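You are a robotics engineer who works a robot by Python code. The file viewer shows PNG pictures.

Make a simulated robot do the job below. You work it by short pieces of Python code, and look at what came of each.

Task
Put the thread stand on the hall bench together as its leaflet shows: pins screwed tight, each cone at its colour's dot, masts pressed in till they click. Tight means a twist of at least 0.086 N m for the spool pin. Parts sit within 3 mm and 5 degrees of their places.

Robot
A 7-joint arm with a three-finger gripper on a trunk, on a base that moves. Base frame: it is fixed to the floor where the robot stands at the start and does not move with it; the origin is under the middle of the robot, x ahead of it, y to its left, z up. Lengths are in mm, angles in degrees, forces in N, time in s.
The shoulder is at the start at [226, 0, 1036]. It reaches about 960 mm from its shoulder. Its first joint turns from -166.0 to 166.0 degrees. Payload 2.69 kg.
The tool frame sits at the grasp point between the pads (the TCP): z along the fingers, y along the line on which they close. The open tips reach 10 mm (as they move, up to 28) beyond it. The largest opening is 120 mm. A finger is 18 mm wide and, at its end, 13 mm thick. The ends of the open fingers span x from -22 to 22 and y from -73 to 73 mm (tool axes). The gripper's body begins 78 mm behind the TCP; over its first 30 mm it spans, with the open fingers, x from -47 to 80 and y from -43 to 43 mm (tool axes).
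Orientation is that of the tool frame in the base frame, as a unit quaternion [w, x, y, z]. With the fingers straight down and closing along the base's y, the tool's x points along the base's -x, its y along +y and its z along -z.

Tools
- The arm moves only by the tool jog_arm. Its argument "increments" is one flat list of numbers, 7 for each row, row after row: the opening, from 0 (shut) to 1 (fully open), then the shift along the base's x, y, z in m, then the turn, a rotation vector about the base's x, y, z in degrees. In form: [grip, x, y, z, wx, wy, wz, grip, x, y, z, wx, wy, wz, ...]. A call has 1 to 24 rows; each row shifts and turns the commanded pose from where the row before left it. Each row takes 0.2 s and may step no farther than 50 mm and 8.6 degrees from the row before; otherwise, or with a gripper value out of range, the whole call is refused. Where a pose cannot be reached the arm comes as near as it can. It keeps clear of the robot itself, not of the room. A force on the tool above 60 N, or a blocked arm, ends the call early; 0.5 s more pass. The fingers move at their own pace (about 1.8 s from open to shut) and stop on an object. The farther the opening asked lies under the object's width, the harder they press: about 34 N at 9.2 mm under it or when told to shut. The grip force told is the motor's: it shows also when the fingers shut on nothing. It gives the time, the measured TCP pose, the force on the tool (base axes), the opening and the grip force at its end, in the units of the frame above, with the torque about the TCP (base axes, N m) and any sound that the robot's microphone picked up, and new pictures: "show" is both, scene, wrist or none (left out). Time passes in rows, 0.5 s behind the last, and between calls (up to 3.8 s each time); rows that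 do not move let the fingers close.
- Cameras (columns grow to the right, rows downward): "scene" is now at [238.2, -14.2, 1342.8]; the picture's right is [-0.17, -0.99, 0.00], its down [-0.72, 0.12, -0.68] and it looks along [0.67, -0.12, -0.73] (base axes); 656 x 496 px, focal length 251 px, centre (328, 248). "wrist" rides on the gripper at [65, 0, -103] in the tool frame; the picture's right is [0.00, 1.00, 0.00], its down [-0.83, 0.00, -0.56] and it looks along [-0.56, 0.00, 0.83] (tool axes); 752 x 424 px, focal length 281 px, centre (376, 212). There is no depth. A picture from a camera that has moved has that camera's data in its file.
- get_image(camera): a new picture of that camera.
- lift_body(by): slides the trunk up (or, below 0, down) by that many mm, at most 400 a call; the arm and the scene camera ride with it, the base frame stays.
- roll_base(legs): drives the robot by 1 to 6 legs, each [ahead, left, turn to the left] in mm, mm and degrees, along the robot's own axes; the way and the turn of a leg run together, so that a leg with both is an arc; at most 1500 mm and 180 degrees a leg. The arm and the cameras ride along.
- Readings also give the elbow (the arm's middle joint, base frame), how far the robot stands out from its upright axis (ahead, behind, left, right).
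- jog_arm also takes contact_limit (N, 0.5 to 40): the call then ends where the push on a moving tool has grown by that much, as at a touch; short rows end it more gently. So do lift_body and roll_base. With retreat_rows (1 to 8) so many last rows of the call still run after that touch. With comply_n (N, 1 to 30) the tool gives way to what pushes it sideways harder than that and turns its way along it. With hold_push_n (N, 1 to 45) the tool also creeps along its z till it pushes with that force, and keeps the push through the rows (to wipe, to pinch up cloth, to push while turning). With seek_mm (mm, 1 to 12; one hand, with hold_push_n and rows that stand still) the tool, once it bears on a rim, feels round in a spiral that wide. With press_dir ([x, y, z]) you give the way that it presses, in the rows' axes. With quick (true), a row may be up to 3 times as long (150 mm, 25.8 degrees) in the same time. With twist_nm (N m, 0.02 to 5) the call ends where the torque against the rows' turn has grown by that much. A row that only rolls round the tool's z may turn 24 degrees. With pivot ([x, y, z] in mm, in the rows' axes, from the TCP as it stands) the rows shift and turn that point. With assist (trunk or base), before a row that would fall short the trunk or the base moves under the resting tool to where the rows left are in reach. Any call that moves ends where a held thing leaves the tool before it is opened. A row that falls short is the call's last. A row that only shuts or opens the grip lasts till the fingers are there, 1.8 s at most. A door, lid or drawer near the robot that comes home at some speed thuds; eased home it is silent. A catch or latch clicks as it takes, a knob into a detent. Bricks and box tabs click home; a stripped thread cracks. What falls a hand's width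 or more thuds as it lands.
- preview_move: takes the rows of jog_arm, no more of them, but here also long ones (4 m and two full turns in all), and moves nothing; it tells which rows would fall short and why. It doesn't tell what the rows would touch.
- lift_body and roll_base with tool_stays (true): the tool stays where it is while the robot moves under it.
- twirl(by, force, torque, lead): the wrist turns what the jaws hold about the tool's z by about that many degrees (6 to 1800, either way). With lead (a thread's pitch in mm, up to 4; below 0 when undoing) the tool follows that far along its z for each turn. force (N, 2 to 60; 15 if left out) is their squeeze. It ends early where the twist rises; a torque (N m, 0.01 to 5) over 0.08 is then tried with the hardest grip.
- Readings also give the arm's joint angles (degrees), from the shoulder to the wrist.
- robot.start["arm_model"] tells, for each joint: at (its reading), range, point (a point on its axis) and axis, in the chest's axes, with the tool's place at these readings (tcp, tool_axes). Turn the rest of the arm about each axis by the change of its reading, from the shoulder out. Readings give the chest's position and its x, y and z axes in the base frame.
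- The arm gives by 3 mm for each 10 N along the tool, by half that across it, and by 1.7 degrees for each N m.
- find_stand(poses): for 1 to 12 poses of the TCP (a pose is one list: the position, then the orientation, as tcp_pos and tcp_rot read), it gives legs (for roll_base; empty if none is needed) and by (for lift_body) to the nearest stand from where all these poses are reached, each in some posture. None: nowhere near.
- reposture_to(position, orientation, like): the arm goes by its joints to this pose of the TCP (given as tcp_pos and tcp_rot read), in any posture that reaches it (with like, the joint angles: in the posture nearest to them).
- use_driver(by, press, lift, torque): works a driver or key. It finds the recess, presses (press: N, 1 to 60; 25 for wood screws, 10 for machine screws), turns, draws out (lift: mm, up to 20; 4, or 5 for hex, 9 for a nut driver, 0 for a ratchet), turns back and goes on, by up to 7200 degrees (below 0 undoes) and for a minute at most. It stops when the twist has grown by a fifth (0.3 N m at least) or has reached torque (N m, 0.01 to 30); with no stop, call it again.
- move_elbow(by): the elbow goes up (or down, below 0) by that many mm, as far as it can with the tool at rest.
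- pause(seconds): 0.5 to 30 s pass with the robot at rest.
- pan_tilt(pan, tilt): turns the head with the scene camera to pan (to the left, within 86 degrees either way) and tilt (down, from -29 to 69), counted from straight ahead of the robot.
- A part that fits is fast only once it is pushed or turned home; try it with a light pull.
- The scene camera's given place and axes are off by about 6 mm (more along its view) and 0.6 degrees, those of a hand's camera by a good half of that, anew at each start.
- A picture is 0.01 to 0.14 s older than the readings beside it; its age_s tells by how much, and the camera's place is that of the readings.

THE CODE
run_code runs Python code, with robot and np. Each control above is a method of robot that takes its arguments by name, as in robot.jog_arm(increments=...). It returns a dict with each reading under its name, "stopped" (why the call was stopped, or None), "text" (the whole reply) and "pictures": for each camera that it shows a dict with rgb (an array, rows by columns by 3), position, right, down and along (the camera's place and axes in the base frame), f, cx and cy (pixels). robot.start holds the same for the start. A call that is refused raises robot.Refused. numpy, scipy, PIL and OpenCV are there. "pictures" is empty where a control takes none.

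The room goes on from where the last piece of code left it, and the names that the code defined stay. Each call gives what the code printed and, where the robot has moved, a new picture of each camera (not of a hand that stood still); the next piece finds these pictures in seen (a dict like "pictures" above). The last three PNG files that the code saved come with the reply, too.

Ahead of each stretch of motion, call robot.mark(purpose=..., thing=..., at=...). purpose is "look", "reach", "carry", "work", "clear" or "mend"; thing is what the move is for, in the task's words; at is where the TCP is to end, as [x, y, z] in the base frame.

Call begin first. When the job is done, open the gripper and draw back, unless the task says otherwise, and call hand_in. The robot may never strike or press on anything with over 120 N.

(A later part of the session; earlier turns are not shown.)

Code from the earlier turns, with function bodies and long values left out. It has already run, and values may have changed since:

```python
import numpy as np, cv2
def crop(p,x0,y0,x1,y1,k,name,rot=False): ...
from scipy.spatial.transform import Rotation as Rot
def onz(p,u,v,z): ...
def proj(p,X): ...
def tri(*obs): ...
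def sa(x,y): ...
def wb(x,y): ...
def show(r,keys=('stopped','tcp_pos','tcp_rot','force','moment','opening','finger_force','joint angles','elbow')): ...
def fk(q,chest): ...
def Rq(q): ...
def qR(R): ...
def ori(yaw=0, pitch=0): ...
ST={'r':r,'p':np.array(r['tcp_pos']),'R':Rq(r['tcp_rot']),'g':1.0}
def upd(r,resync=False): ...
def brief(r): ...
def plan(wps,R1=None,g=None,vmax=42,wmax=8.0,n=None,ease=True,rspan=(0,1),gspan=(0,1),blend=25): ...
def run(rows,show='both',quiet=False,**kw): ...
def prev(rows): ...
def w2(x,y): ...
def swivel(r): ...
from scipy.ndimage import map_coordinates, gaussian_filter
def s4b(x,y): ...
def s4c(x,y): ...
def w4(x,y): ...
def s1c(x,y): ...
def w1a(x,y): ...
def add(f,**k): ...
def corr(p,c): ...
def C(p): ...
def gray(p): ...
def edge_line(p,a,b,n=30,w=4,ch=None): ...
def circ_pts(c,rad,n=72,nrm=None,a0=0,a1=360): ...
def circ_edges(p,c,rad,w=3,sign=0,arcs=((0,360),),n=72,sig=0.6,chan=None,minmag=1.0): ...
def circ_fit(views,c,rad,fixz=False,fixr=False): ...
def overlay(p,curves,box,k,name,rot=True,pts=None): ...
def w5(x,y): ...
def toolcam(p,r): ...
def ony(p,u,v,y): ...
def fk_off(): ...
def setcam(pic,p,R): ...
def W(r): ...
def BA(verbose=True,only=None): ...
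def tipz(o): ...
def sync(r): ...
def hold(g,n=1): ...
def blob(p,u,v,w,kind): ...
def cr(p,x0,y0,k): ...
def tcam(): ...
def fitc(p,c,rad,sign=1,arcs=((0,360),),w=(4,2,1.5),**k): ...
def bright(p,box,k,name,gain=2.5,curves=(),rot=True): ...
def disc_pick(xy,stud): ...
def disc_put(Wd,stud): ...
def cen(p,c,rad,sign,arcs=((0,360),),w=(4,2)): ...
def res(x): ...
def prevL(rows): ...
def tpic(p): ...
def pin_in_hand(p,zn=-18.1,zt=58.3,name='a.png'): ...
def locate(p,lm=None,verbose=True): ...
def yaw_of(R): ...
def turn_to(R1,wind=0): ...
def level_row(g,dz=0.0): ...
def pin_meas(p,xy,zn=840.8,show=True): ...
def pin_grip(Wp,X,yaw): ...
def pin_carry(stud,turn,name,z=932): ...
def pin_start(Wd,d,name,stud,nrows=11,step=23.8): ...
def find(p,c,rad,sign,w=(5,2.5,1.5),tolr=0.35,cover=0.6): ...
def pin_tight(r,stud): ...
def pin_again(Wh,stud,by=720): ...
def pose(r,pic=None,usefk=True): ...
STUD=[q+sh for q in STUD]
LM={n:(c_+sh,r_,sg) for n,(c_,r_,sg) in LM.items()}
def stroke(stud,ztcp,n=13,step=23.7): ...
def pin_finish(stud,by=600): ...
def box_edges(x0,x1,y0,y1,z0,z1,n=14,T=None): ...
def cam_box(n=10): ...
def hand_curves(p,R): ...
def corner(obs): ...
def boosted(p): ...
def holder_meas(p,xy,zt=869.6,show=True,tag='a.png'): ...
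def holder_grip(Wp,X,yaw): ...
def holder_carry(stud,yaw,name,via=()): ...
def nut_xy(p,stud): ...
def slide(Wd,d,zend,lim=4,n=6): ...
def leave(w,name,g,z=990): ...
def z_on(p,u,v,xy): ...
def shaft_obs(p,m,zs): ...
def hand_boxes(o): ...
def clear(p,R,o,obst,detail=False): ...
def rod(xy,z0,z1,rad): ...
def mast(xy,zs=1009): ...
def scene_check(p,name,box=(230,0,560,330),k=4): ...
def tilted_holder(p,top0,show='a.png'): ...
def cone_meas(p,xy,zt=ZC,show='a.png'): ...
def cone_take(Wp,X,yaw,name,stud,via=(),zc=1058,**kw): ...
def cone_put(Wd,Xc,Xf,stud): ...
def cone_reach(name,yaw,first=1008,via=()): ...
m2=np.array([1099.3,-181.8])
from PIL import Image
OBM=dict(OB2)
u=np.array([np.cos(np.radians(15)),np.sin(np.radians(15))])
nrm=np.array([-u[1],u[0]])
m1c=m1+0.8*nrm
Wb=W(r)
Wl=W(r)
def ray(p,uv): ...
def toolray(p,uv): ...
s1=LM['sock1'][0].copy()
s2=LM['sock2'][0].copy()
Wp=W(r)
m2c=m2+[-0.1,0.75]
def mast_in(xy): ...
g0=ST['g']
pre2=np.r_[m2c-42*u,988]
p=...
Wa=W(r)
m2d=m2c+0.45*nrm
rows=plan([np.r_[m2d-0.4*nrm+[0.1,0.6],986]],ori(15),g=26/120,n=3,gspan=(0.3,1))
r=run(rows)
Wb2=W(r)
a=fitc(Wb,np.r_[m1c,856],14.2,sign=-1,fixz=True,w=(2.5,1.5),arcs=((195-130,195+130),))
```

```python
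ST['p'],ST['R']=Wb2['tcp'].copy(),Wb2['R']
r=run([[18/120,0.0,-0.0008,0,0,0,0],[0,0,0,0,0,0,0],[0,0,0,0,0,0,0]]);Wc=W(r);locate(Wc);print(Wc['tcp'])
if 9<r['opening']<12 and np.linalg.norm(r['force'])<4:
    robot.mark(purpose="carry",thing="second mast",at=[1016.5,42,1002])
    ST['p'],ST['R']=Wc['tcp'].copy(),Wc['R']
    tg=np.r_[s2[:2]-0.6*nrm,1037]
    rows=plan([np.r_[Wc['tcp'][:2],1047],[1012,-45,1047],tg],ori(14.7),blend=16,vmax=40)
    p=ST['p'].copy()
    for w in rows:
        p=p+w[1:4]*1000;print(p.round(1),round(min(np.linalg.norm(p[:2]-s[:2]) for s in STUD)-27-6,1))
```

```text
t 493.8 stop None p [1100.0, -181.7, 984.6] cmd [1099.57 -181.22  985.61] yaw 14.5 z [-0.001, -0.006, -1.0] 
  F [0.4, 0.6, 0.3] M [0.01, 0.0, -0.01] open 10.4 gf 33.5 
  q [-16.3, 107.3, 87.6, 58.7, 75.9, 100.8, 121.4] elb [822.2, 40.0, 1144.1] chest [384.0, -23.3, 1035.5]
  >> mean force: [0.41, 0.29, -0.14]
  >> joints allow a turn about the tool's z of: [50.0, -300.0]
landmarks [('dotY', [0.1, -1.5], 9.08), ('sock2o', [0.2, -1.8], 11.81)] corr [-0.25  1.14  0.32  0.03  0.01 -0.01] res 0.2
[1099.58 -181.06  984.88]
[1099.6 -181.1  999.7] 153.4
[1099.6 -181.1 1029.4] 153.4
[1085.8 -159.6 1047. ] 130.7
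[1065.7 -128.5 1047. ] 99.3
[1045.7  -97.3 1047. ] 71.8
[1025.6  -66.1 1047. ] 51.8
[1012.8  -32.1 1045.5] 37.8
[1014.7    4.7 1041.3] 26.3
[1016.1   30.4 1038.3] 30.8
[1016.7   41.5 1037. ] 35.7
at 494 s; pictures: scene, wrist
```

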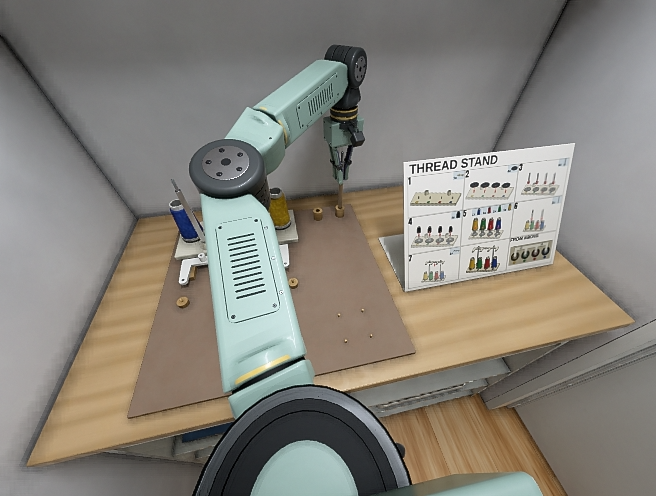

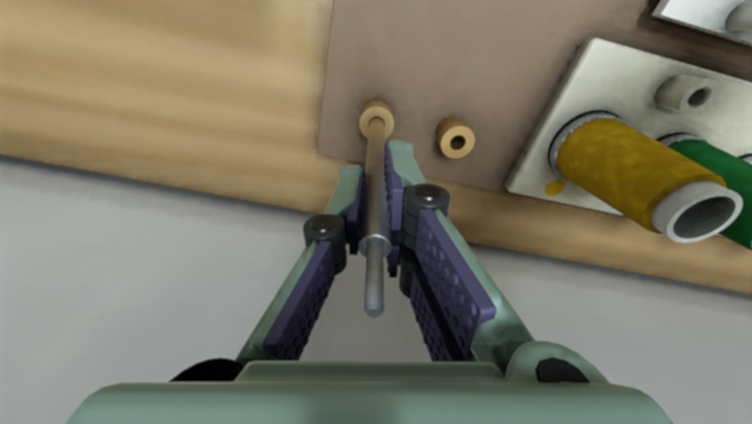

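```python
ST['p'],ST['R']=Wc['tcp'].copy(),Wc['R']
up=np.array([[0,0,0,0.012,0,0,0],[0,0,0,0.024,0,0,0],[0,0,0,0.018,0,0,0]])
ST['p']=ST['p']+[0,0,54]
rows=plan([[1075,-145,1048],[1012,-45,1047],tg],ori(14.7),blend=30,vmax=42)
ST['p']=Wc['tcp'].copy()
r=run(np.vstack([up,rows]));Wd=W(r);locate(Wd,{k:v for k,v in LM.items() if k not in('sock2','sock1')});print(Wd['tcp'],Wd['R'].apply([0,0,1]))
a2=fitc(Wd,s2,12,sign=-1,fixz=True,w=(2.5,1.5),arcs=((195-115,195+115),));print(a2[:3]);
b=fitc(Wd,s2,7.3,sign=1,fixz=True,w=(1.5,1),arcs=((195-85,195+85),));print(b[:3]);
tip=Wd['tcp']+Wd['R'].apply([0.3,0.7,157.4]);print(tip)
overlay(Wd,[circ_pts(a2[0],12,36),circ_pts(a2[0],7.2,36),circ_pts(tip,6,24)],(346,80,406,140),14,'a.png')
```

```text
t 496.5 stop None p [1017.1, 40.4, 1037.8] cmd [1016.67   41.47 1037.  ] yaw 14.8 z [-0.002, -0.0, -1.0] 
  F [0.5, -0.4, -0.3] M [0.01, -0.01, 0.02] open 10.4 gf 33.8 
  q [-51.6, 110.7, 77.0, 82.8, 70.4, 104.8, 129.1] elb [717.6, 213.7, 1168.9] chest [384.0, -23.3, 1035.7]
  >> joints allow a turn about the tool's z of: [40.0, -300.0]
landmarks [('sock2o', [0.1, -0.2], 12.04)] corr [-0.09  0.21 -0.    0.    0.    0.  ] res 0.1
[1016.94   40.89 1037.41] [-0.  0. -1.]
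(array([1016.44,   41.98,  867.87]), np.float64(11.975981897445335), np.float64(0.08788597474875776))
(array([1016.88,   42.29,  867.87]), np.float64(6.995606263065691), np.float64(0.10085849318952733))
[1016.16   41.73  880.01]
at 496 s; pictures: scene, wrist, a.png
```

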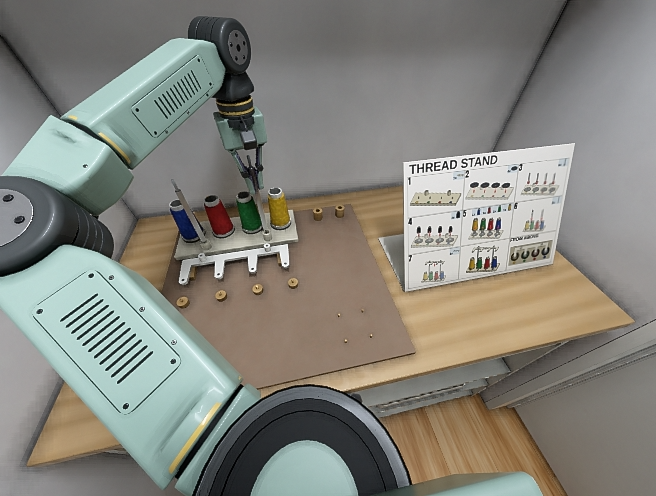

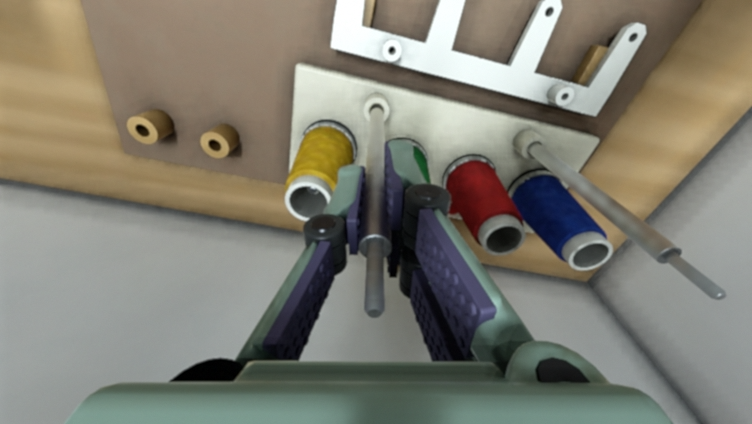

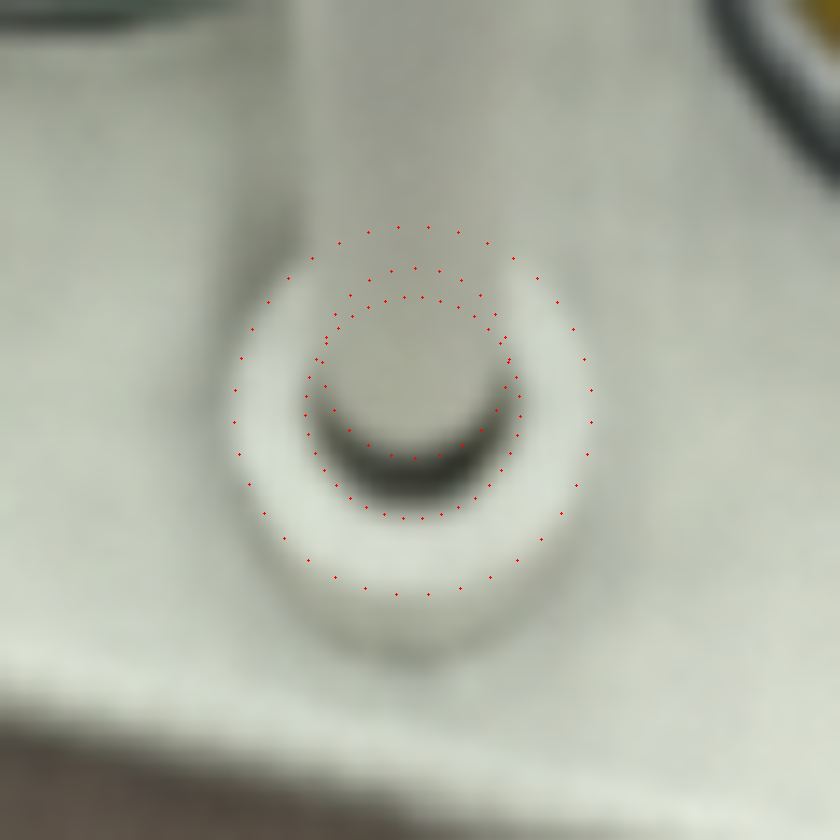

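```python
robot.mark(purpose="work",thing="second mast",at=[1016.7,41.5,1001.5])
We=slide(Wd,np.array([0.0,0.0]),996,lim=8,n=6)
print(We['tcp'][2]-157.4)
```

```text
t 499.0 stop stopped in row 7: the force on the tool changed by as much as was asked; the commanded pose now lies on the row's line, as far along as the tool got p [1017.4, 41.1, 1002.1] cmd [1017.4   41.1 1002.1] yaw 14.7 z [-0.0, 0.002, -1.0] 
  F [-0.4, 0.1, 0.2] M [0.0, -0.05, 0.02] open 10.4 gf 33.9 
  q [-52.6, 108.0, 78.8, 86.4, 72.5, 101.8, 127.9] elb [717.6, 227.4, 1154.3] chest [383.9, -23.3, 1035.7]
  >> joints allow a turn about the tool's z of: [40.0, -300.0]
  >> heard: snap
  >> stopped in row 7: the force on the tool changed by as much as was asked; the commanded pose now lies on the row's line, as far along as the tool got
landmarks [('sock2', [0.5, -0.5], 7.7), ('sock1', [0.8, 0.1], 7.74), ('sock2o', [0.1, -0.7], 12.08)] corr [-0.23  0.56 -0.42 -0.02  0.    0.1 ] res 1.2
[1016.95   41.43 1001.47]
844.0737752520323
at 499 s; pictures: scene, wrist
```

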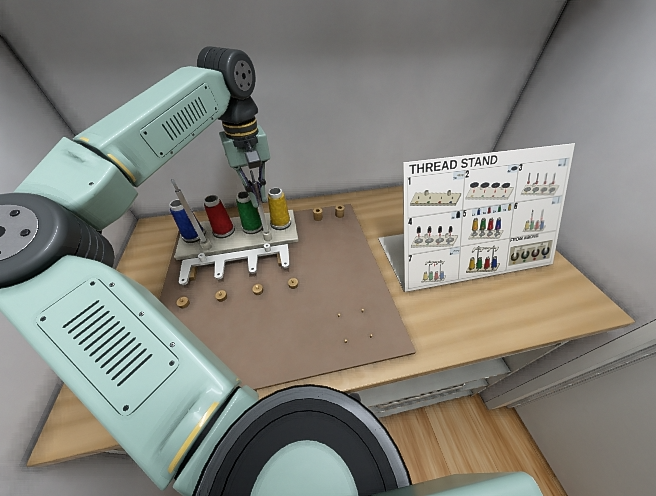

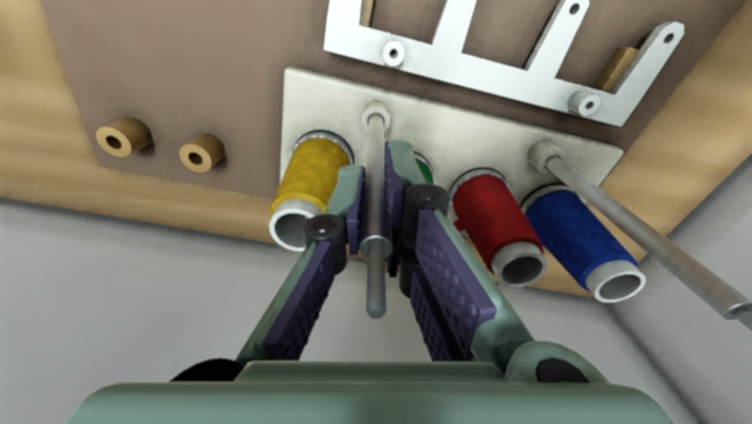

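```python
r=run([[0,0,0,0.0018,0,0,0],[0,0,0,0,0,0,0],[0,0,0,0,0,0,0]]);Wp=W(r);locate(Wp);print(Wp['tcp'])
WD2=Wd;WE2=We;WP2=Wp
Image.fromarray(Wd['rgb'][0:150,310:670]).resize((1440,600),Image.BICUBIC).save('a.png')
Image.fromarray(Wp['rgb'][0:150,310:700]).resize((1560,600),Image.BICUBIC).save('b.png')
sc=r['pictures']['scene'];Image.fromarray(sc['rgb'][160:320,160:330]).resize((1190,1120),Image.BICUBIC).save('c.png')
```

```text
t 499.7 stop None p [1017.5, 40.9, 1002.1] cmd [1017.4   41.1 1003.9] yaw 14.7 z [-0.002, 0.002, -1.0] 
  F [0.9, 1.9, -2.3] M [0.02, -0.06, 0.0] open 10.4 gf 33.6 
  q [-52.6, 108.0, 78.9, 86.4, 72.5, 101.9, 127.9] elb [717.6, 226.2, 1154.6] chest [384.1, -23.1, 1035.7]
  >> mean force: [0.13, 1.57, -2.53]
  >> joints allow a turn about the tool's z of: [40.0, -300.0]
landmarks [('sock2', [0.0, -0.1], 7.68), ('sock1', [0.1, 0.3], 7.74), ('sock2o', [-0.5, -0.3], 12.02)] corr [ 0.25  0.22 -0.3  -0.02 -0.    0.07] res 1.2
[1017.23   41.26 1001.26]
at 500 s; pictures: scene, wrist, a.png, b.png, c.png
```

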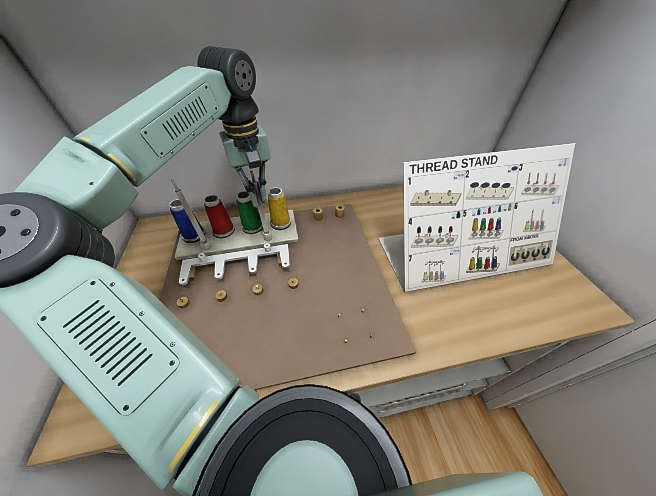

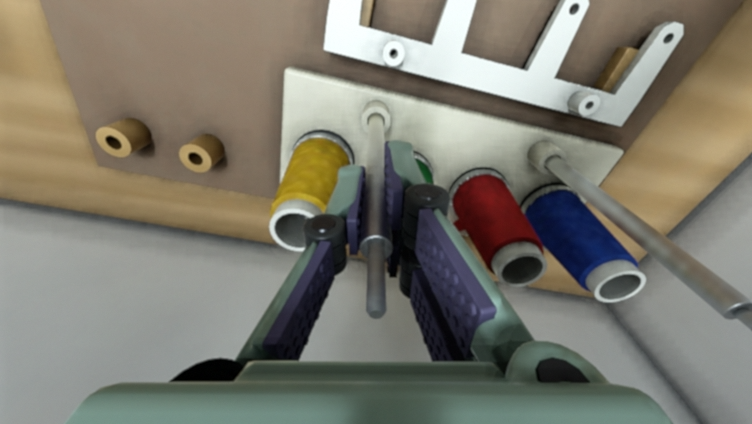

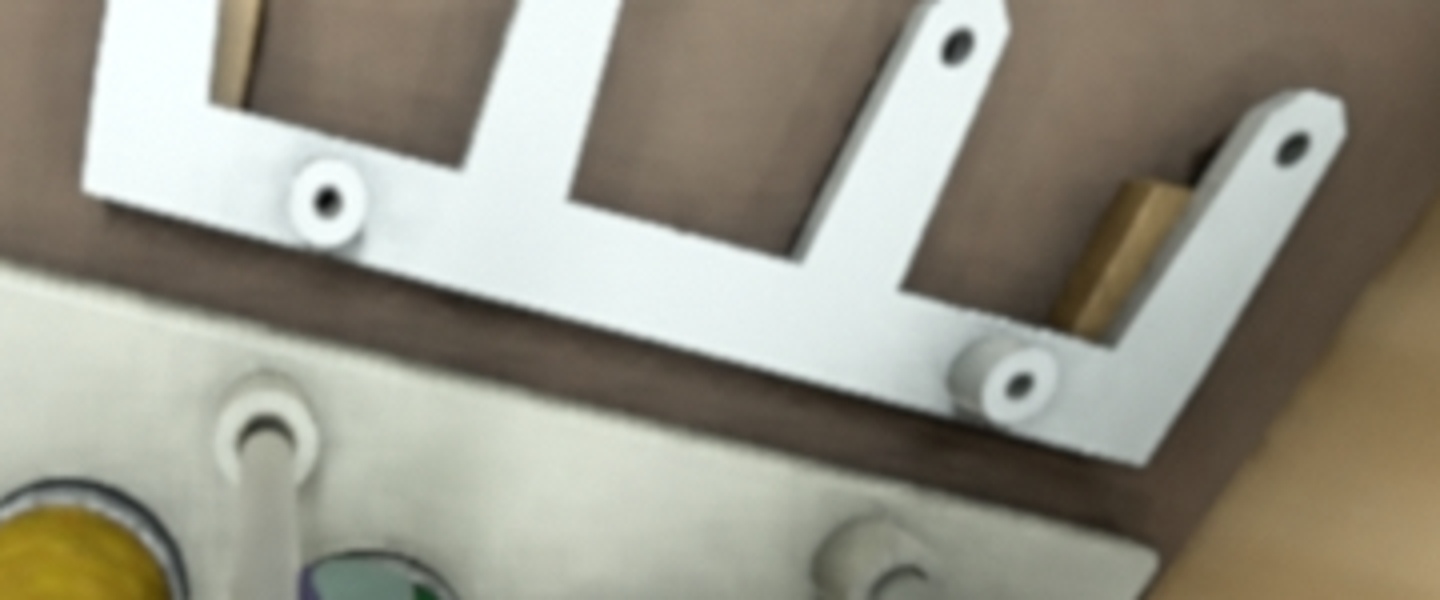

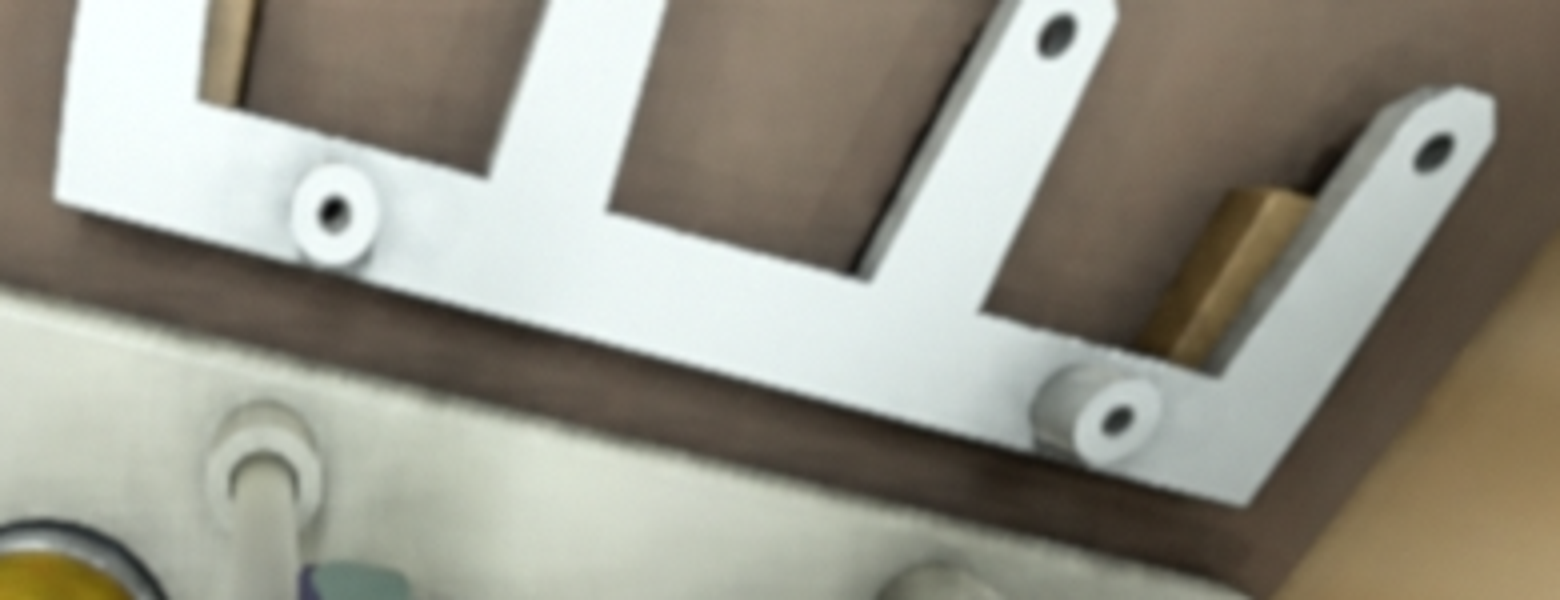

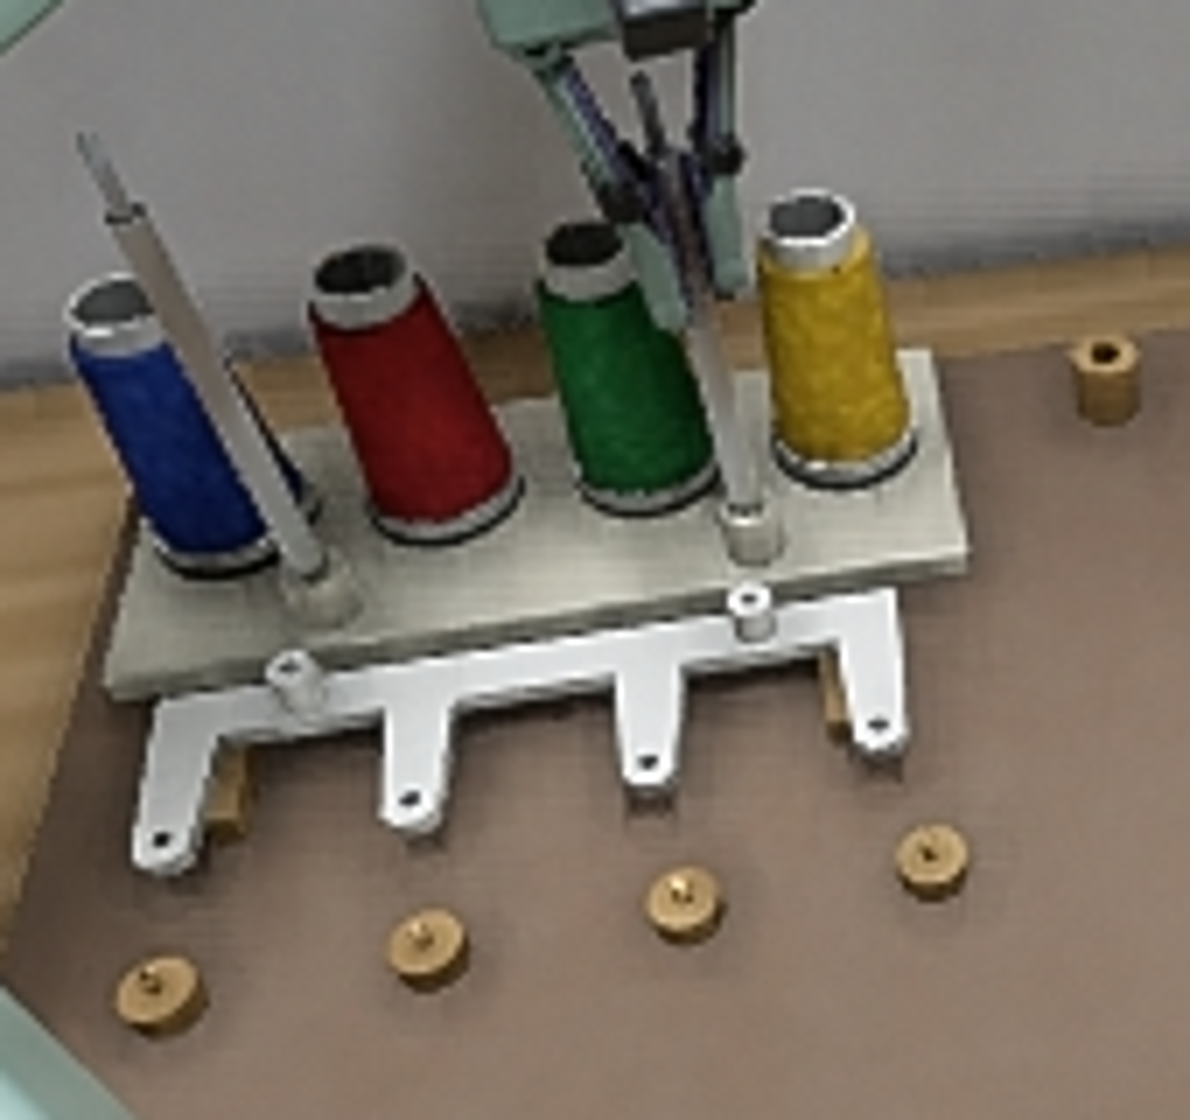

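```python
views={'Wd':WD2,'Wp':WP2,'Wl':Wl,'Wb':Wb,'Wa':Wa,'Wb2':Wb2,'Wc':Wc}
for nm,c0 in (('boss2',[965.4,41.6,867]),('boss1',[958.4,204.1,867])):
    ob=[]
    for k,p in views.items():
        uv=proj(C(p),np.array(c0))
        if not(8<uv[0]<740 and 8<uv[1]<400): continue
        try:
            a=fitc(p,c0,3.6,sign=1,fixz=True,w=(3,1.5,1.2));print(nm,k,uv,a[:3]);ob.append((p,a[3]))
        except Exception as e: print(nm,k,e)
    print(nm,circ_fit(ob,np.array(c0,float),3.6))
```

```text
boss2 Wd [391.81  50.37] (array([965.64,  41.95, 867.  ]), np.float64(2.6982881737656306), np.float64(0.034308267428460736))
boss2 Wp [393.48  53.71] (array([965.5,  41.9, 867. ]), np.float64(2.832672895171357), np.float64(0.07753571982964247))
boss2 Wa [710.79  89.17] (array([965.66,  41.72, 867.  ]), np.float64(2.7595174187687297), np.float64(0.0859886164320099))
boss2 (array([965.6 ,  41.95, 866.79]), np.float64(2.7692838115498173), np.float64(0.07708845323030497))
boss1 Wd [564.43  94.94] (array([959.56, 205.41, 867.  ]), np.float64(2.7192784835864168), np.float64(0.07930272620721748))
boss1 Wp [588.79 103.89] (array([959.2 , 205.33, 867.  ]), np.float64(2.7222571358945826), np.float64(0.044456142139046875))
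boss1 (array([959.39, 206.07, 866.03]), np.float64(2.7371855582467863), np.float64(0.12433354855224144))
at 500 s; pictures: none, as the robot has not moved
```

```python
def ray(pc,u_,v_):
    d=pc['along']+(u_-pc['cx'])/pc['f']*pc['right']+(v_-pc['cy'])/pc['f']*pc['down'];return pc['position'],d/np.linalg.norm(d)
def toolray(p,uv):
    o,d=ray(C(p),*uv);Ri=p['R'].inv();return Ri.apply(o-p['tcp']),Ri.apply(d)
def line_edge(p,A,B,w=3,sign=0,n=25,sig=0.6):
    """edge pixels near the projected segment A-B; sign>0: brighter to the (image) left-normal side"""
    pc=C(p);g=gaussian_filter(gray(p),sig);ss=np.arange(-w,w+.01,.1);E=[]
    A,B=np.array(A,float),np.array(B,float)
    U=proj(pc,A+np.linspace(0,1,n)[:,None]*(B-A));t=U[-1]-U[0];t/=np.linalg.norm(t);nn=np.array([-t[1],t[0]])
    for u_ in U:
        if not(w+1<u_[0]<751-w and w+1<u_[1]<423-w): continue
        pts=u_+ss[:,None]*nn;v=map_coordinates(g,[pts[:,1]-.5,pts[:,0]-.5],order=3,mode='nearest');d=np.gradient(v)*10
        d=np.abs(d) if sign==0 else d*sign
        i=np.argmax(d)
        if 0<i<len(ss)-1 and d[i]>2:E.append(pts[i])
    return np.array(E)
b2=np.array([965.6,41.9]);b1=np.array([959.3,205.6]);bc=(b1+b2)/2;ey=(b1-b2)/np.linalg.norm(b1-b2);ex=np.array([ey[1],-ey[0]])
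print(bc,ex,np.degrees(np.arctan2(ex[1],ex[0])))
def BL(x,y,z): return np.r_[bc+x*ex+y*ey,z]
def toB(X): return np.array([(X[:2]-bc)@ex,(X[:2]-bc)@ey,X[2]])
for nm,A,B,z in (('far',(12,-60),(12,60),850),('near',(-12,-25),(-12,25),850),('end2',(5,-135),(-30,-135),850),('end1',(5,135),(-30,135),850),('plate',(33,-60),(33,60),843.7)):
    for k,p in views.items():
        E=line_edge(p,BL(*A,z),BL(*B,z),w=5)
        if len(E)>5:
            Q=np.array([toB(onz(C(p),e[0],e[1],z)) for e in E]);j=1 if nm.startswith('end') else 0
            print(nm,k,len(E),np.median(Q[:,j]).round(2),Q[:,j].std().round(2),'cam',toB(C(p)['position']).round(0))
```

```text
[962.45 123.75] [1.   0.04] 2.203942344276154
far Wd 25 11.49 0.08 cam [ -17. -100. 1140.]
far Wp 25 11.16 0.08 cam [ -16.  -99. 1103.]
far Wl 25 11.28 0.56 cam [  57. -255. 1138.]
far Wb 15 10.93 0.44 cam [  57. -256. 1088.]
far Wa 10 11.38 0.05 cam [  15. -334. 1090.]
near Wd 25 -11.24 0.06 cam [ -17. -100. 1140.]
near Wp 25 -11.46 0.07 cam [ -16.  -99. 1103.]
near Wl 14 -11.26 0.12 cam [  57. -255. 1138.]
end2 Wd 18 -135.0 0.18 cam [ -17. -100. 1140.]
end2 Wp 16 -135.08 0.13 cam [ -16.  -99. 1103.]
end2 Wa 25 -135.26 0.39 cam [  15. -334. 1090.]
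end1 Wd 25 134.77 0.42 cam [ -17. -100. 1140.]
end1 Wp 25 134.59 0.38 cam [ -16.  -99. 1103.]
plate Wd 25 30.5 0.53 cam [ -17. -100. 1140.]
plate Wp 25 30.8 0.82 cam [ -16.  -99. 1103.]
plate Wl 25 31.33 0.1 cam [  57. -255. 1138.]
plate Wb 21 31.46 0.07 cam [  57. -256. 1088.]
plate Wa 17 30.54 0.1 cam [  15. -334. 1090.]
plate Wb2 7 31.45 0.07 cam [  57. -324. 1088.]
plate Wc 6 31.53 0.05 cam [  57. -323. 1087.]
at 500 s; pictures: none, as the robot has not moved
```

```python
def seg(A,B,n=30): return np.array(A)+np.linspace(0,1,n)[:,None]*(np.array(B)-np.array(A))
p=Wa
Image.fromarray(p['rgb'][0:130,580:752]).resize((1376,1040),Image.BICUBIC).save('a.png')
for z in (850,846,844,842,840,838,836,827): print(z,proj(C(p),BL(11,-135,z)),proj(C(p),BL(-30,-135,z)))
g=gray(p)
for x in (5,-10,-25):
    zs=np.arange(853,826,-1.);U=proj(C(p),np.array([BL(x,-135,z) for z in zs]));print(x,dict(zip(zs.astype(int).tolist(),map_coordinates(g,[U[:,1]-.5,U[:,0]-.5],order=3).round().astype(int).tolist())))
p=WP2;g=gray(p)
for x in (-25,-45):
    zs=np.arange(853,826,-1.);U=proj(C(p),np.array([BL(x,30,z) for z in zs]));print(x,dict(zip(zs.astype(int).tolist(),map_coordinates(g,[U[:,1]-.5,U[:,0]-.5],order=3).round().astype(int).tolist())))
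for nm,A,B,z in (('arm2-',(-15,30),(-55,30),850),('arm2+',(-15,52),(-55,52),850),('arm1+',(-15,-30),(-40,-30),850),('arm1-',(-15,-52),(-40,-52),850)):
    for k,p in views.items():
        E=line_edge(p,BL(*A,z),BL(*B,z),w=3)
        if len(E)>5:
            Q=np.array([toB(onz(C(p),e[0],e[1],z)) for e in E]);j=1
            print(nm,k,len(E),np.median(Q[:,j]).round(2),Q[:,j].std().round(2))
```

```text
850 [622.14  83.54] [662.84  22.55]
846 [618.52  82.62] [658.15  22.52]
844 [616.75  82.17] [655.87  22.51]
842 [615.01  81.72] [653.62  22.49]
840 [613.29  81.29] [651.41  22.48]
838 [611.6   80.85] [649.23  22.47]
836 [609.92  80.43] [647.09  22.45]
827 [602.69  78.59] [637.85  22.4 ]
5 {853: 230, 852: 230, 851: 223, 850: 195, 849: 153, 848: 127, 847: 121, 846: 120, 845: 120, 844: 118, 843: 104, 842: 76, 841: 41, 840: 20, 839: 25, 838: 29, 837: 32, 836: 37, 835: 40, 834: 43, 833: 52, 832: 63, 831: 74, 830: 81, 829: 85, 828: 88, 827: 91}
-10 {853: 238, 852: 242, 851: 238, 850: 207, 849: 162, 848: 138, 847: 134, 846: 133, 845: 131, 844: 128, 843: 115, 842: 81, 841: 40, 840: 22, 839: 22, 838: 26, 837: 29, 836: 29, 835: 31, 834: 38, 833: 46, 832: 55, 831: 67, 830: 79, 829: 87, 828: 91, 827: 93}
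-25 {853: 248, 852: 241, 851: 209, 850: 161, 849: 139, 848: 135, 847: 134, 846: 135, 845: 137, 844: 121, 843: 83, 842: 42, 841: 22, 840: 26, 839: 29, 838: 29, 837: 29, 836: 31, 835: 33, 834: 44, 833: 61, 832: 80, 831: 93, 830: 96, 829: 96, 828: 100, 827: 103}
-25 {853: 237, 852: 239, 851: 236, 850: 225, 849: 202, 848: 175, 847: 152, 846: 139, 845: 134, 844: 130, 843: 121, 842: 103, 841: 81, 840: 56, 839: 36, 838: 30, 837: 39, 836: 52, 835: 64, 834: 71, 833: 77, 832: 81, 831: 84, 830: 86, 829: 88, 828: 91, 827: 93}
-45 {853: 235, 852: 218, 851: 191, 850: 165, 849: 151, 848: 147, 847: 147, 846: 145, 845: 136, 844: 115, 843: 85, 842: 56, 841: 37, 840: 37, 839: 49, 838: 62, 837: 74, 836: 83, 835: 90, 834: 93, 833: 95, 832: 97, 831: 98, 830: 98, 829: 100, 828: 102, 827: 102}
arm2- Wd 20 29.18 1.02
arm2- Wp 22 29.71 0.71
arm2+ Wd 25 51.52 0.76
arm2+ Wp 25 51.4 0.77
arm1+ Wd 25 -29.91 0.44
arm1+ Wp 25 -30.0 0.47
arm1- Wd 25 -52.61 0.43
arm1- Wp 23 -52.61 0.5
arm1- Wa 8 -52.99 0.33
at 500 s; pictures: a.png
```

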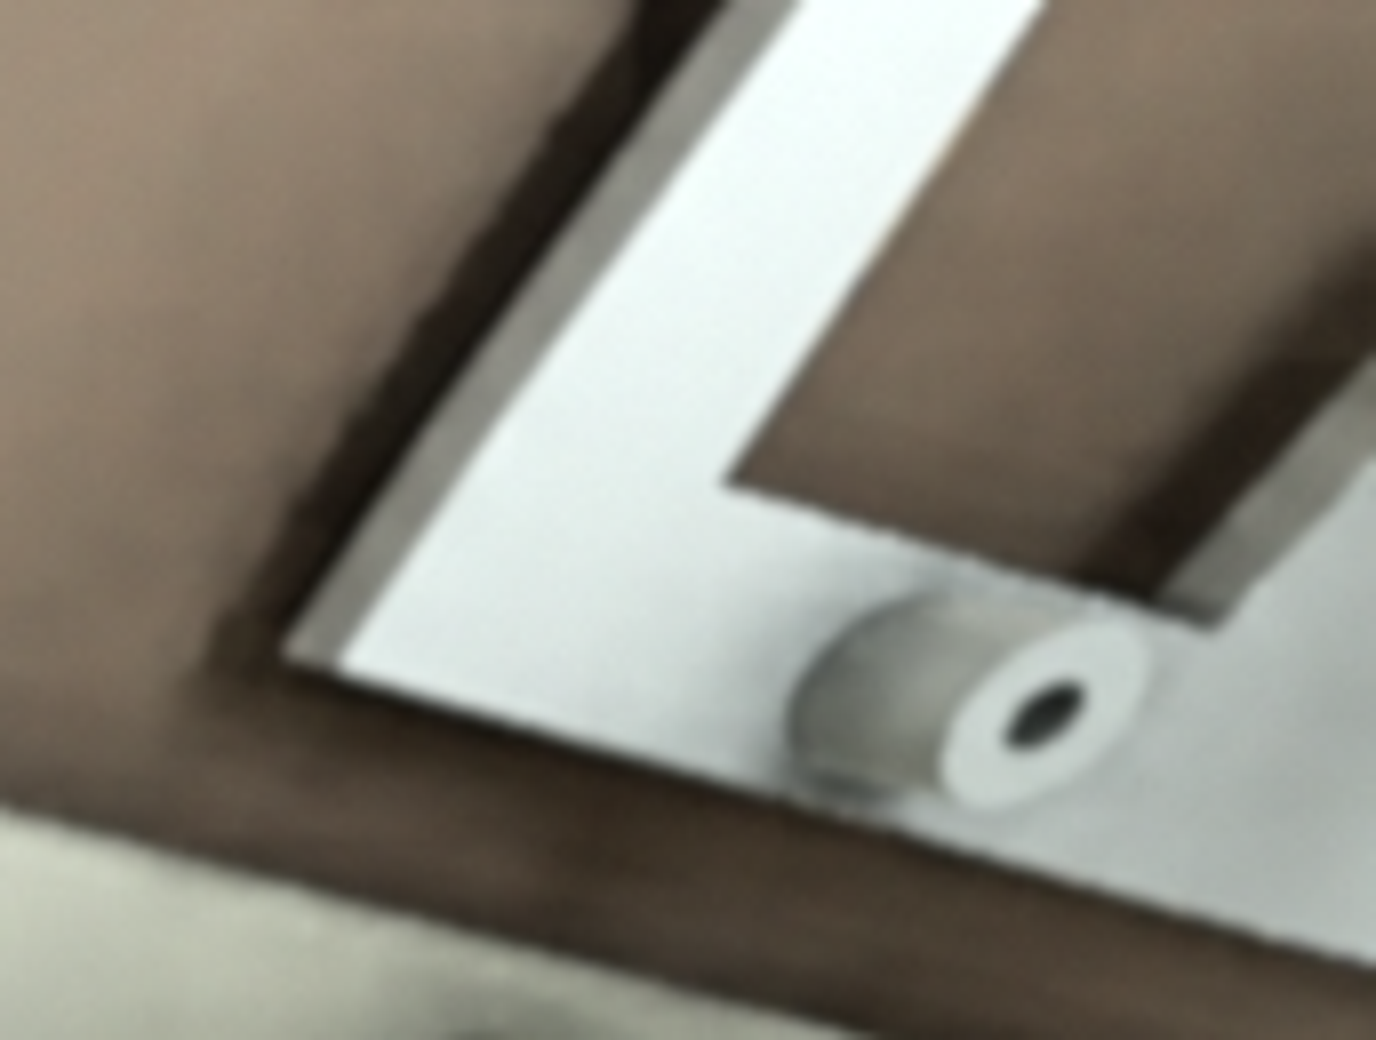

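```python
OBM.pop('m2',None);OBM['M2']=mast_in(s2[:2])
OBM['boss1']=rod(b1,850,858,9);OBM['boss2']=rod(b2,850,858,9)
YB=92.2
ST['p'],ST['R']=Wp['tcp']+[0,0,1.8],Wp['R']
g0=ST['g'];ST['g']=30/120
preB=BL(-0.8,0,896)
rows=plan([np.r_[Wp['tcp'][:2]-62*u,1003],BL(-6,-5,945),preB],ori(YB),g=31/120,blend=25,vmax=40,wmax=8.4,rspan=(0.15,0.95))
ST['g']=g0
p=ST['p'].copy();R=ST['R']
for w in rows:
    p=p+w[1:4]*1000;R=Rot.from_rotvec(w[4:],degrees=True)*R
    print(p.round(1),round(yaw_of(R)),round(w[0]*120),{k:round(float(v),1) for k,v in list(clear(p,R,w[0]*120,OBM,True).items())[:3]})
print(clear(BL(0,0,870),ori(YB),30,OBM,True))
print(prev(rows))
```

```text
[1010.7   39.5 1003.1] 15 30 {'M2-f2': 8.0, 'M2-k2': 9.0, 'M2-f1': 9.9}
[ 997.6   36.  1003. ] 15 30 {'M2-f2': 8.0, 'M2-k2': 9.0, 'M2-p2': 10.0}
[ 981.3   31.6 1003. ] 18 30 {'M2-k2': 15.1, 'M2-f2': 15.7, 'M2-p2': 17.1}
[ 965.    31.4 1000.5] 26 30 {'M2-k2': 33.5, 'M2-body': 33.6, 'M2-k1': 34.2}
[957.4  42.9 992. ] 34 30 {'M2-body': 26.1, 'M2-dark': 31.5, 'M2-k1': 31.7}
[957.1  57.3 983.1] 42 30 {'M2-body': 11.6, 'M2-p1': 20.6, 'M2-k1': 21.5}
[957.   71.6 974.2] 50 31 {'M2-body': 17.8, 'M2-p1': 19.1, 'M2-k1': 22.6}
[956.9  86.  965.2] 57 31 {'M2-body': 27.3, 'M2-p1': 27.8, 'M2-k1': 31.6}
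[956.8 100.2 956.2] 65 31 {'M2-body': 31.9, 'M2-p1': 36.5, 'M2-k1': 39.5}
[957.2 112.3 944.5] 73 31 {'M2-body': 35.7, 'M1-dark': 48.1, 'M2-p1': 48.6}
[958.3 119.5 929.3] 81 31 {'M1-dark': 39.5, 'M2-body': 43.2, 'M2-cam': 50.3}
[959.9 121.9 912.7] 89 31 {'M2-cam': 38.8, 'M1-dark': 39.0, 'M2-brk': 46.7}
[961.1 123.2 901. ] 92 31 {'M2-cam': 33.2, 'M1-dark': 38.8, 'M2-brk': 42.8}
[961.7 123.7 896. ] 92 31 {'M2-cam': 32.7, 'M1-dark': 38.1, 'M2-brk': 42.5}
{'M2-cam': np.float64(31.892386065802306), 'M1-dark': np.float64(37.482330354515256), 'M2-brk': np.float64(41.71774114351054), 'cone2-body': np.float64(43.25422927831589), 'cone1-body': np.float64(43.834928717040896)}
every row is in reach
at 500 s; pictures: scene, wrist
```

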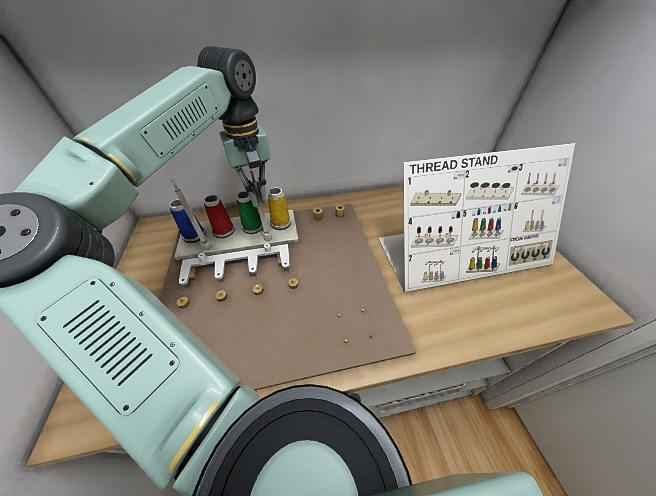

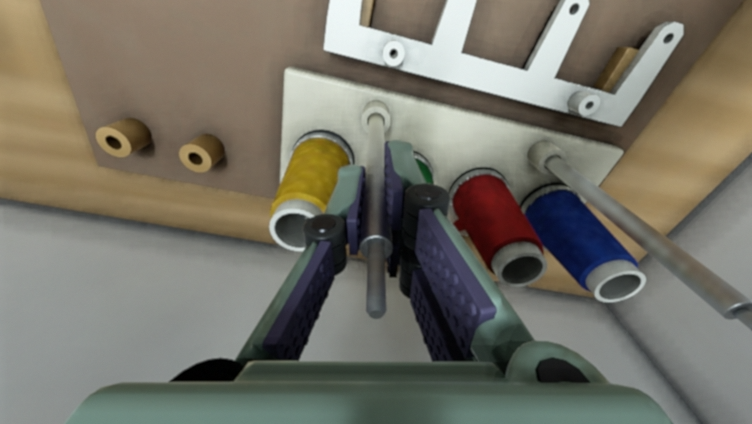

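```python
ST['p'],ST['R']=Wp['tcp']+[0,0,1.8],Wp['R']
g0=ST['g'];ST['g']=30/120
rows=plan([np.r_[Wp['tcp'][:2]-74*u,1003],BL(-12,-6,975),preB],ori(YB),g=31/120,blend=25,vmax=40,wmax=8.4,rspan=(0.14,0.92))
ST['g']=g0
p=ST['p'].copy();R=ST['R'];mins=[]
for w in rows:
    p=p+w[1:4]*1000;R=Rot.from_rotvec(w[4:],degrees=True)*R;mins.append(round(float(clear(p,R,w[0]*120,OBM)),1))
print(mins)
assert min(mins[3:])>20
robot.mark(purpose="clear",thing="second mast",at=[float(Wp['tcp'][0]-74*u[0]),float(Wp['tcp'][1]-74*u[1]),1003])
r=run(hold(30/120,1),quiet=True,show=None)
robot.mark(purpose="reach",thing="guide bar",at=BL(0,0,870).tolist())
r=run(rows);Wg=W(r);print(Wg['tcp'],yaw_of(Wg['R']))
```

```text
[8.0, 8.0, 19.3, 38.2, 36.2, 24.5, 29.6, 39.2, 42.4, 44.4, 40.6, 35.7, 33.5, 32.7]
t 503.7 stop None p [962.5, 123.3, 894.4] cmd [961.65 123.72 896.  ] yaw 92.1 z [0.001, -0.001, -1.0] 
  F [0.5, -1.0, -0.4] M [-0.01, 0.0, 0.02] open 30.5 gf 0.1 
  q [-69.4, 107.1, 90.0, 102.2, 73.3, 86.3, 55.6] elb [638.6, 286.8, 1140.8] chest [384.4, -24.5, 1036.9]
  >> joints allow a turn about the tool's z of: [120.0, -230.0]
[961.88 122.76 894.39] 92.18790740445377
at 504 s; pictures: scene, wrist
```

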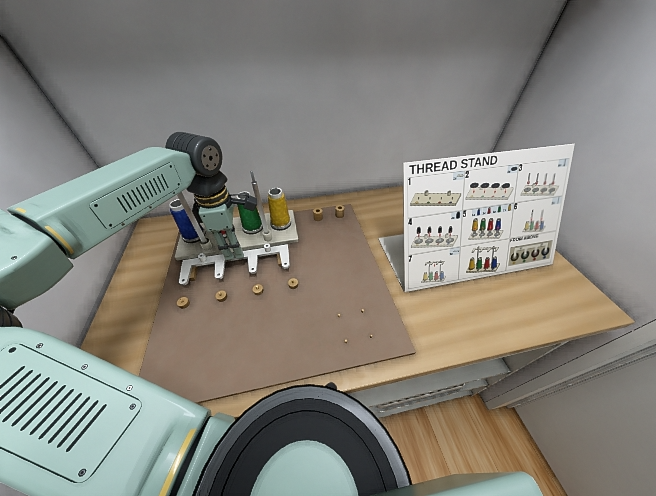

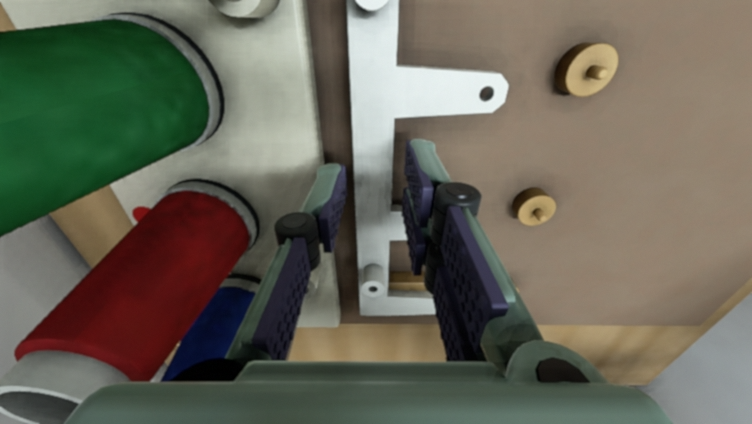

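```python
p=Wg
for nm,A,B,z,j in (('far a',(11,-65),(11,-20),850,0),('far b',(11,20),(11,60),850,0),('far c',(11,95),(11,130),850,0),('near a',(-11,-72),(-11,-55),850,0),('near b',(-11,-25),(-11,25),850,0),('near c',(-11,56),(-11,72),850,0),('arm1+',(-15,-30),(-45,-30),850,1),('arm1-',(-15,-52),(-45,-52),850,1),('end1',(5,135),(-30,135),850,1),('plate',(31,-60),(31,-15),843.7,0)):
    E=line_edge(p,BL(*A,z),BL(*B,z),w=4)
    Q=np.array([toB(onz(C(p),e[0],e[1],z)) for e in E]);print(nm,len(E),np.median(Q[:,j]).round(2),Q[:,j].std().round(2))
a=fitc(p,np.r_[b1,866],3,sign=1,fixz=True,w=(3,1.5,1.2));print(a[:3],toB(a[0]))
a=fitc(p,BL(-52,-41,850),3.2,sign=1,fixz=True,w=(5,2,1.2));print(a[:3],toB(a[0]))
print(toB(p['tcp']),p['R'].apply([0,0,1]))
```

```text
far a 25 11.45 0.07
far b 25 11.74 0.06
far c 25 11.87 0.07
near a 25 -10.68 0.06
near b 25 -10.68 0.11
near c 25 -10.65 0.05
arm1+ 25 -30.55 0.54
arm1- 25 -52.13 0.54
end1 25 133.78 0.34
plate 25 31.32 0.78
(array([959.89, 205.8 , 866.  ]), np.float64(2.7071601918328776), np.float64(0.09024452921234306)) [  0.59  82.08 866.  ]
(array([908.82,  80.33, 850.  ]), np.float64(3.3352474302498245), np.float64(0.010479010751575105)) [-55.26 -41.32 850.  ]
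[ -0.6   -0.97 894.39] [ 0. -0. -1.]
at 504 s; pictures: none, as the robot has not moved
```

```python
ST['p'],ST['R']=Wg['tcp'].copy(),Wg['R'];g=ST['g']
r=run([[g,0.0004,0.0007,-0.006,0,0,0],[g,0,0,-0.009,0,0,0],[g,0,0,-0.009,0,0,0]],contact_limit=4);Wh=W(r);print(Wh['tcp'])
def bar_meas(p,z=850):
    out={}
    for nm,A,B,j in (('far a',(11,-55),(11,-20),0),('far c',(11,95),(11,130),0),('near b',(-11,-25),(-11,-12),0),('near c',(-11,56),(-11,72),0),('arm1+',(-15,-30),(-45,-30),1),('arm1-',(-15,-52),(-45,-52),1)):
        E=line_edge(p,BL(*A,z),BL(*B,z),w=4)
        if len(E)<4: continue
        Q=np.array([toB(onz(C(p),e[0],e[1],z)) for e in E]);print(nm,len(E),np.median(Q[:,j]).round(2),Q[:,j].std().round(2))
    a=fitc(p,np.r_[b1,z+16],3,sign=1,fixz=True,w=(3,1.5,1.2));print(a[:3],toB(a[0]))
    a=fitc(p,BL(-55,-41,z),3.2,sign=1,fixz=True,w=(5,2,1.2));print(a[:3],toB(a[0]))
    print(toB(p['tcp']),p['R'].apply([0,0,1]))
bar_meas(Wh)
```

```text
t 505.1 stop None p [961.7, 124.0, 870.5] cmd [962.28 123.46 870.39] yaw 92.1 z [0.004, -0.001, -1.0] 
  F [-0.2, 0.5, 0.0] M [-0.02, 0.0, 0.03] open 30.5 gf 0.0 
  q [-69.3, 105.5, 92.1, 102.9, 75.4, 84.5, 55.2] elb [639.6, 287.4, 1132.3] chest [384.3, -24.6, 1036.9]
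  >> joints allow a turn about the tool's z of: [110.0, -230.0]
[961.62 124.06 871.15]
far a 25 11.2 0.05
far c 25 11.42 0.08
near b 25 -10.91 0.06
near c 25 -10.87 0.11
arm1+ 25 -30.22 0.53
arm1- 25 -51.75 0.55
(array([959.55, 206.26, 866.  ]), np.float64(2.7501256659923876), np.float64(0.014452214003839971)) [  0.27  82.57 866.  ]
(array([908.69,  80.65, 850.  ]), np.float64(3.3918847097847804), np.float64(0.007987159045187271)) [-55.38 -41.   850.  ]
[ -0.82   0.34 871.15] [ 0. -0. -1.]
at 505 s; pictures: scene, wrist
```

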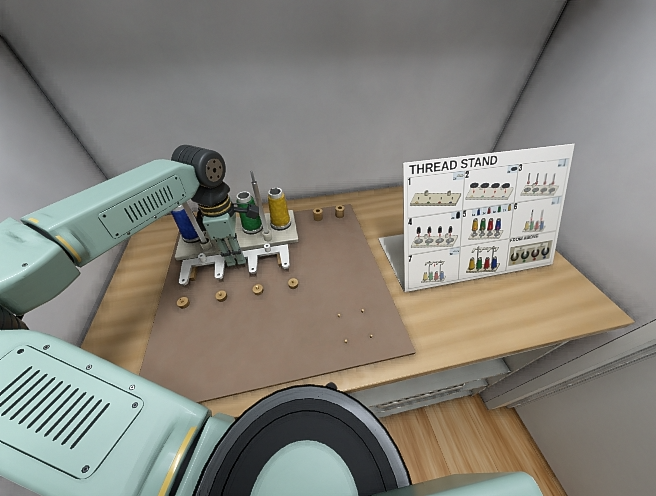

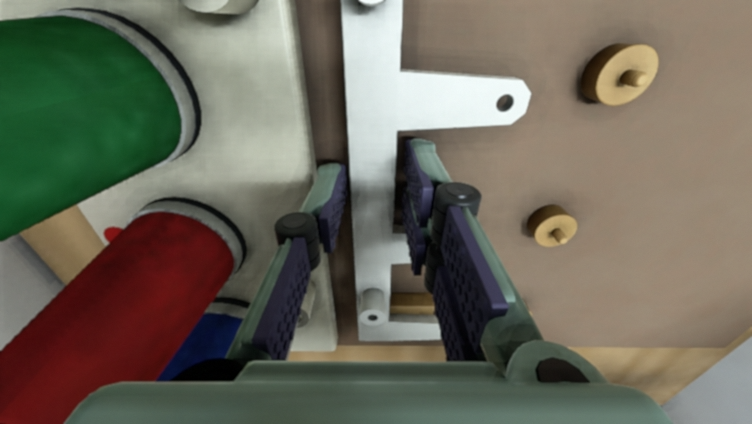

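```python
ST['p'],ST['R']=Wh['tcp'].copy(),Wh['R']
r=run([[26/120,0.0012,-0.0002,-0.001,0,0,0],[0,0,0,0,0,0,0],[0,0,0,0,0,0,0]]);Wi=W(r);print(Wi['tcp'])
bar_meas(Wi)
```

```text
t 506.2 stop None p [962.7, 123.0, 870.4] cmd [962.82 123.86 870.15] yaw 92.1 z [0.001, -0.001, -1.0] 
  F [1.1, 0.5, -0.1] M [0.01, 0.04, -0.01] open 21.9 gf 33.3 
  q [-69.1, 105.4, 92.1, 102.7, 75.4, 84.5, 55.3] elb [642.5, 288.4, 1131.5] chest [384.4, -24.6, 1036.9]
  >> mean force: [0.37, 0.15, 0.18]
  >> joints allow a turn about the tool's z of: [110.0, -230.0]
[962.63 123.07 870.8 ]
far a 25 11.3 0.05
far c 25 11.52 0.06
near b 25 -10.76 0.08
near c 25 -10.88 0.09
arm1+ 24 -30.85 0.51
arm1- 25 -52.4 0.56
(array([959.69, 205.9 , 866.  ]), np.float64(2.7305629956346626), np.float64(0.13023663542442154)) [  0.4   82.19 866.  ]
(array([908.65,  80.02, 850.  ]), np.float64(3.3944934127266624), np.float64(0.047825386470906346)) [-55.44 -41.63 850.  ]
[  0.16  -0.68 870.8 ] [ 0. -0. -1.]
at 506 s; pictures: scene, wrist
```

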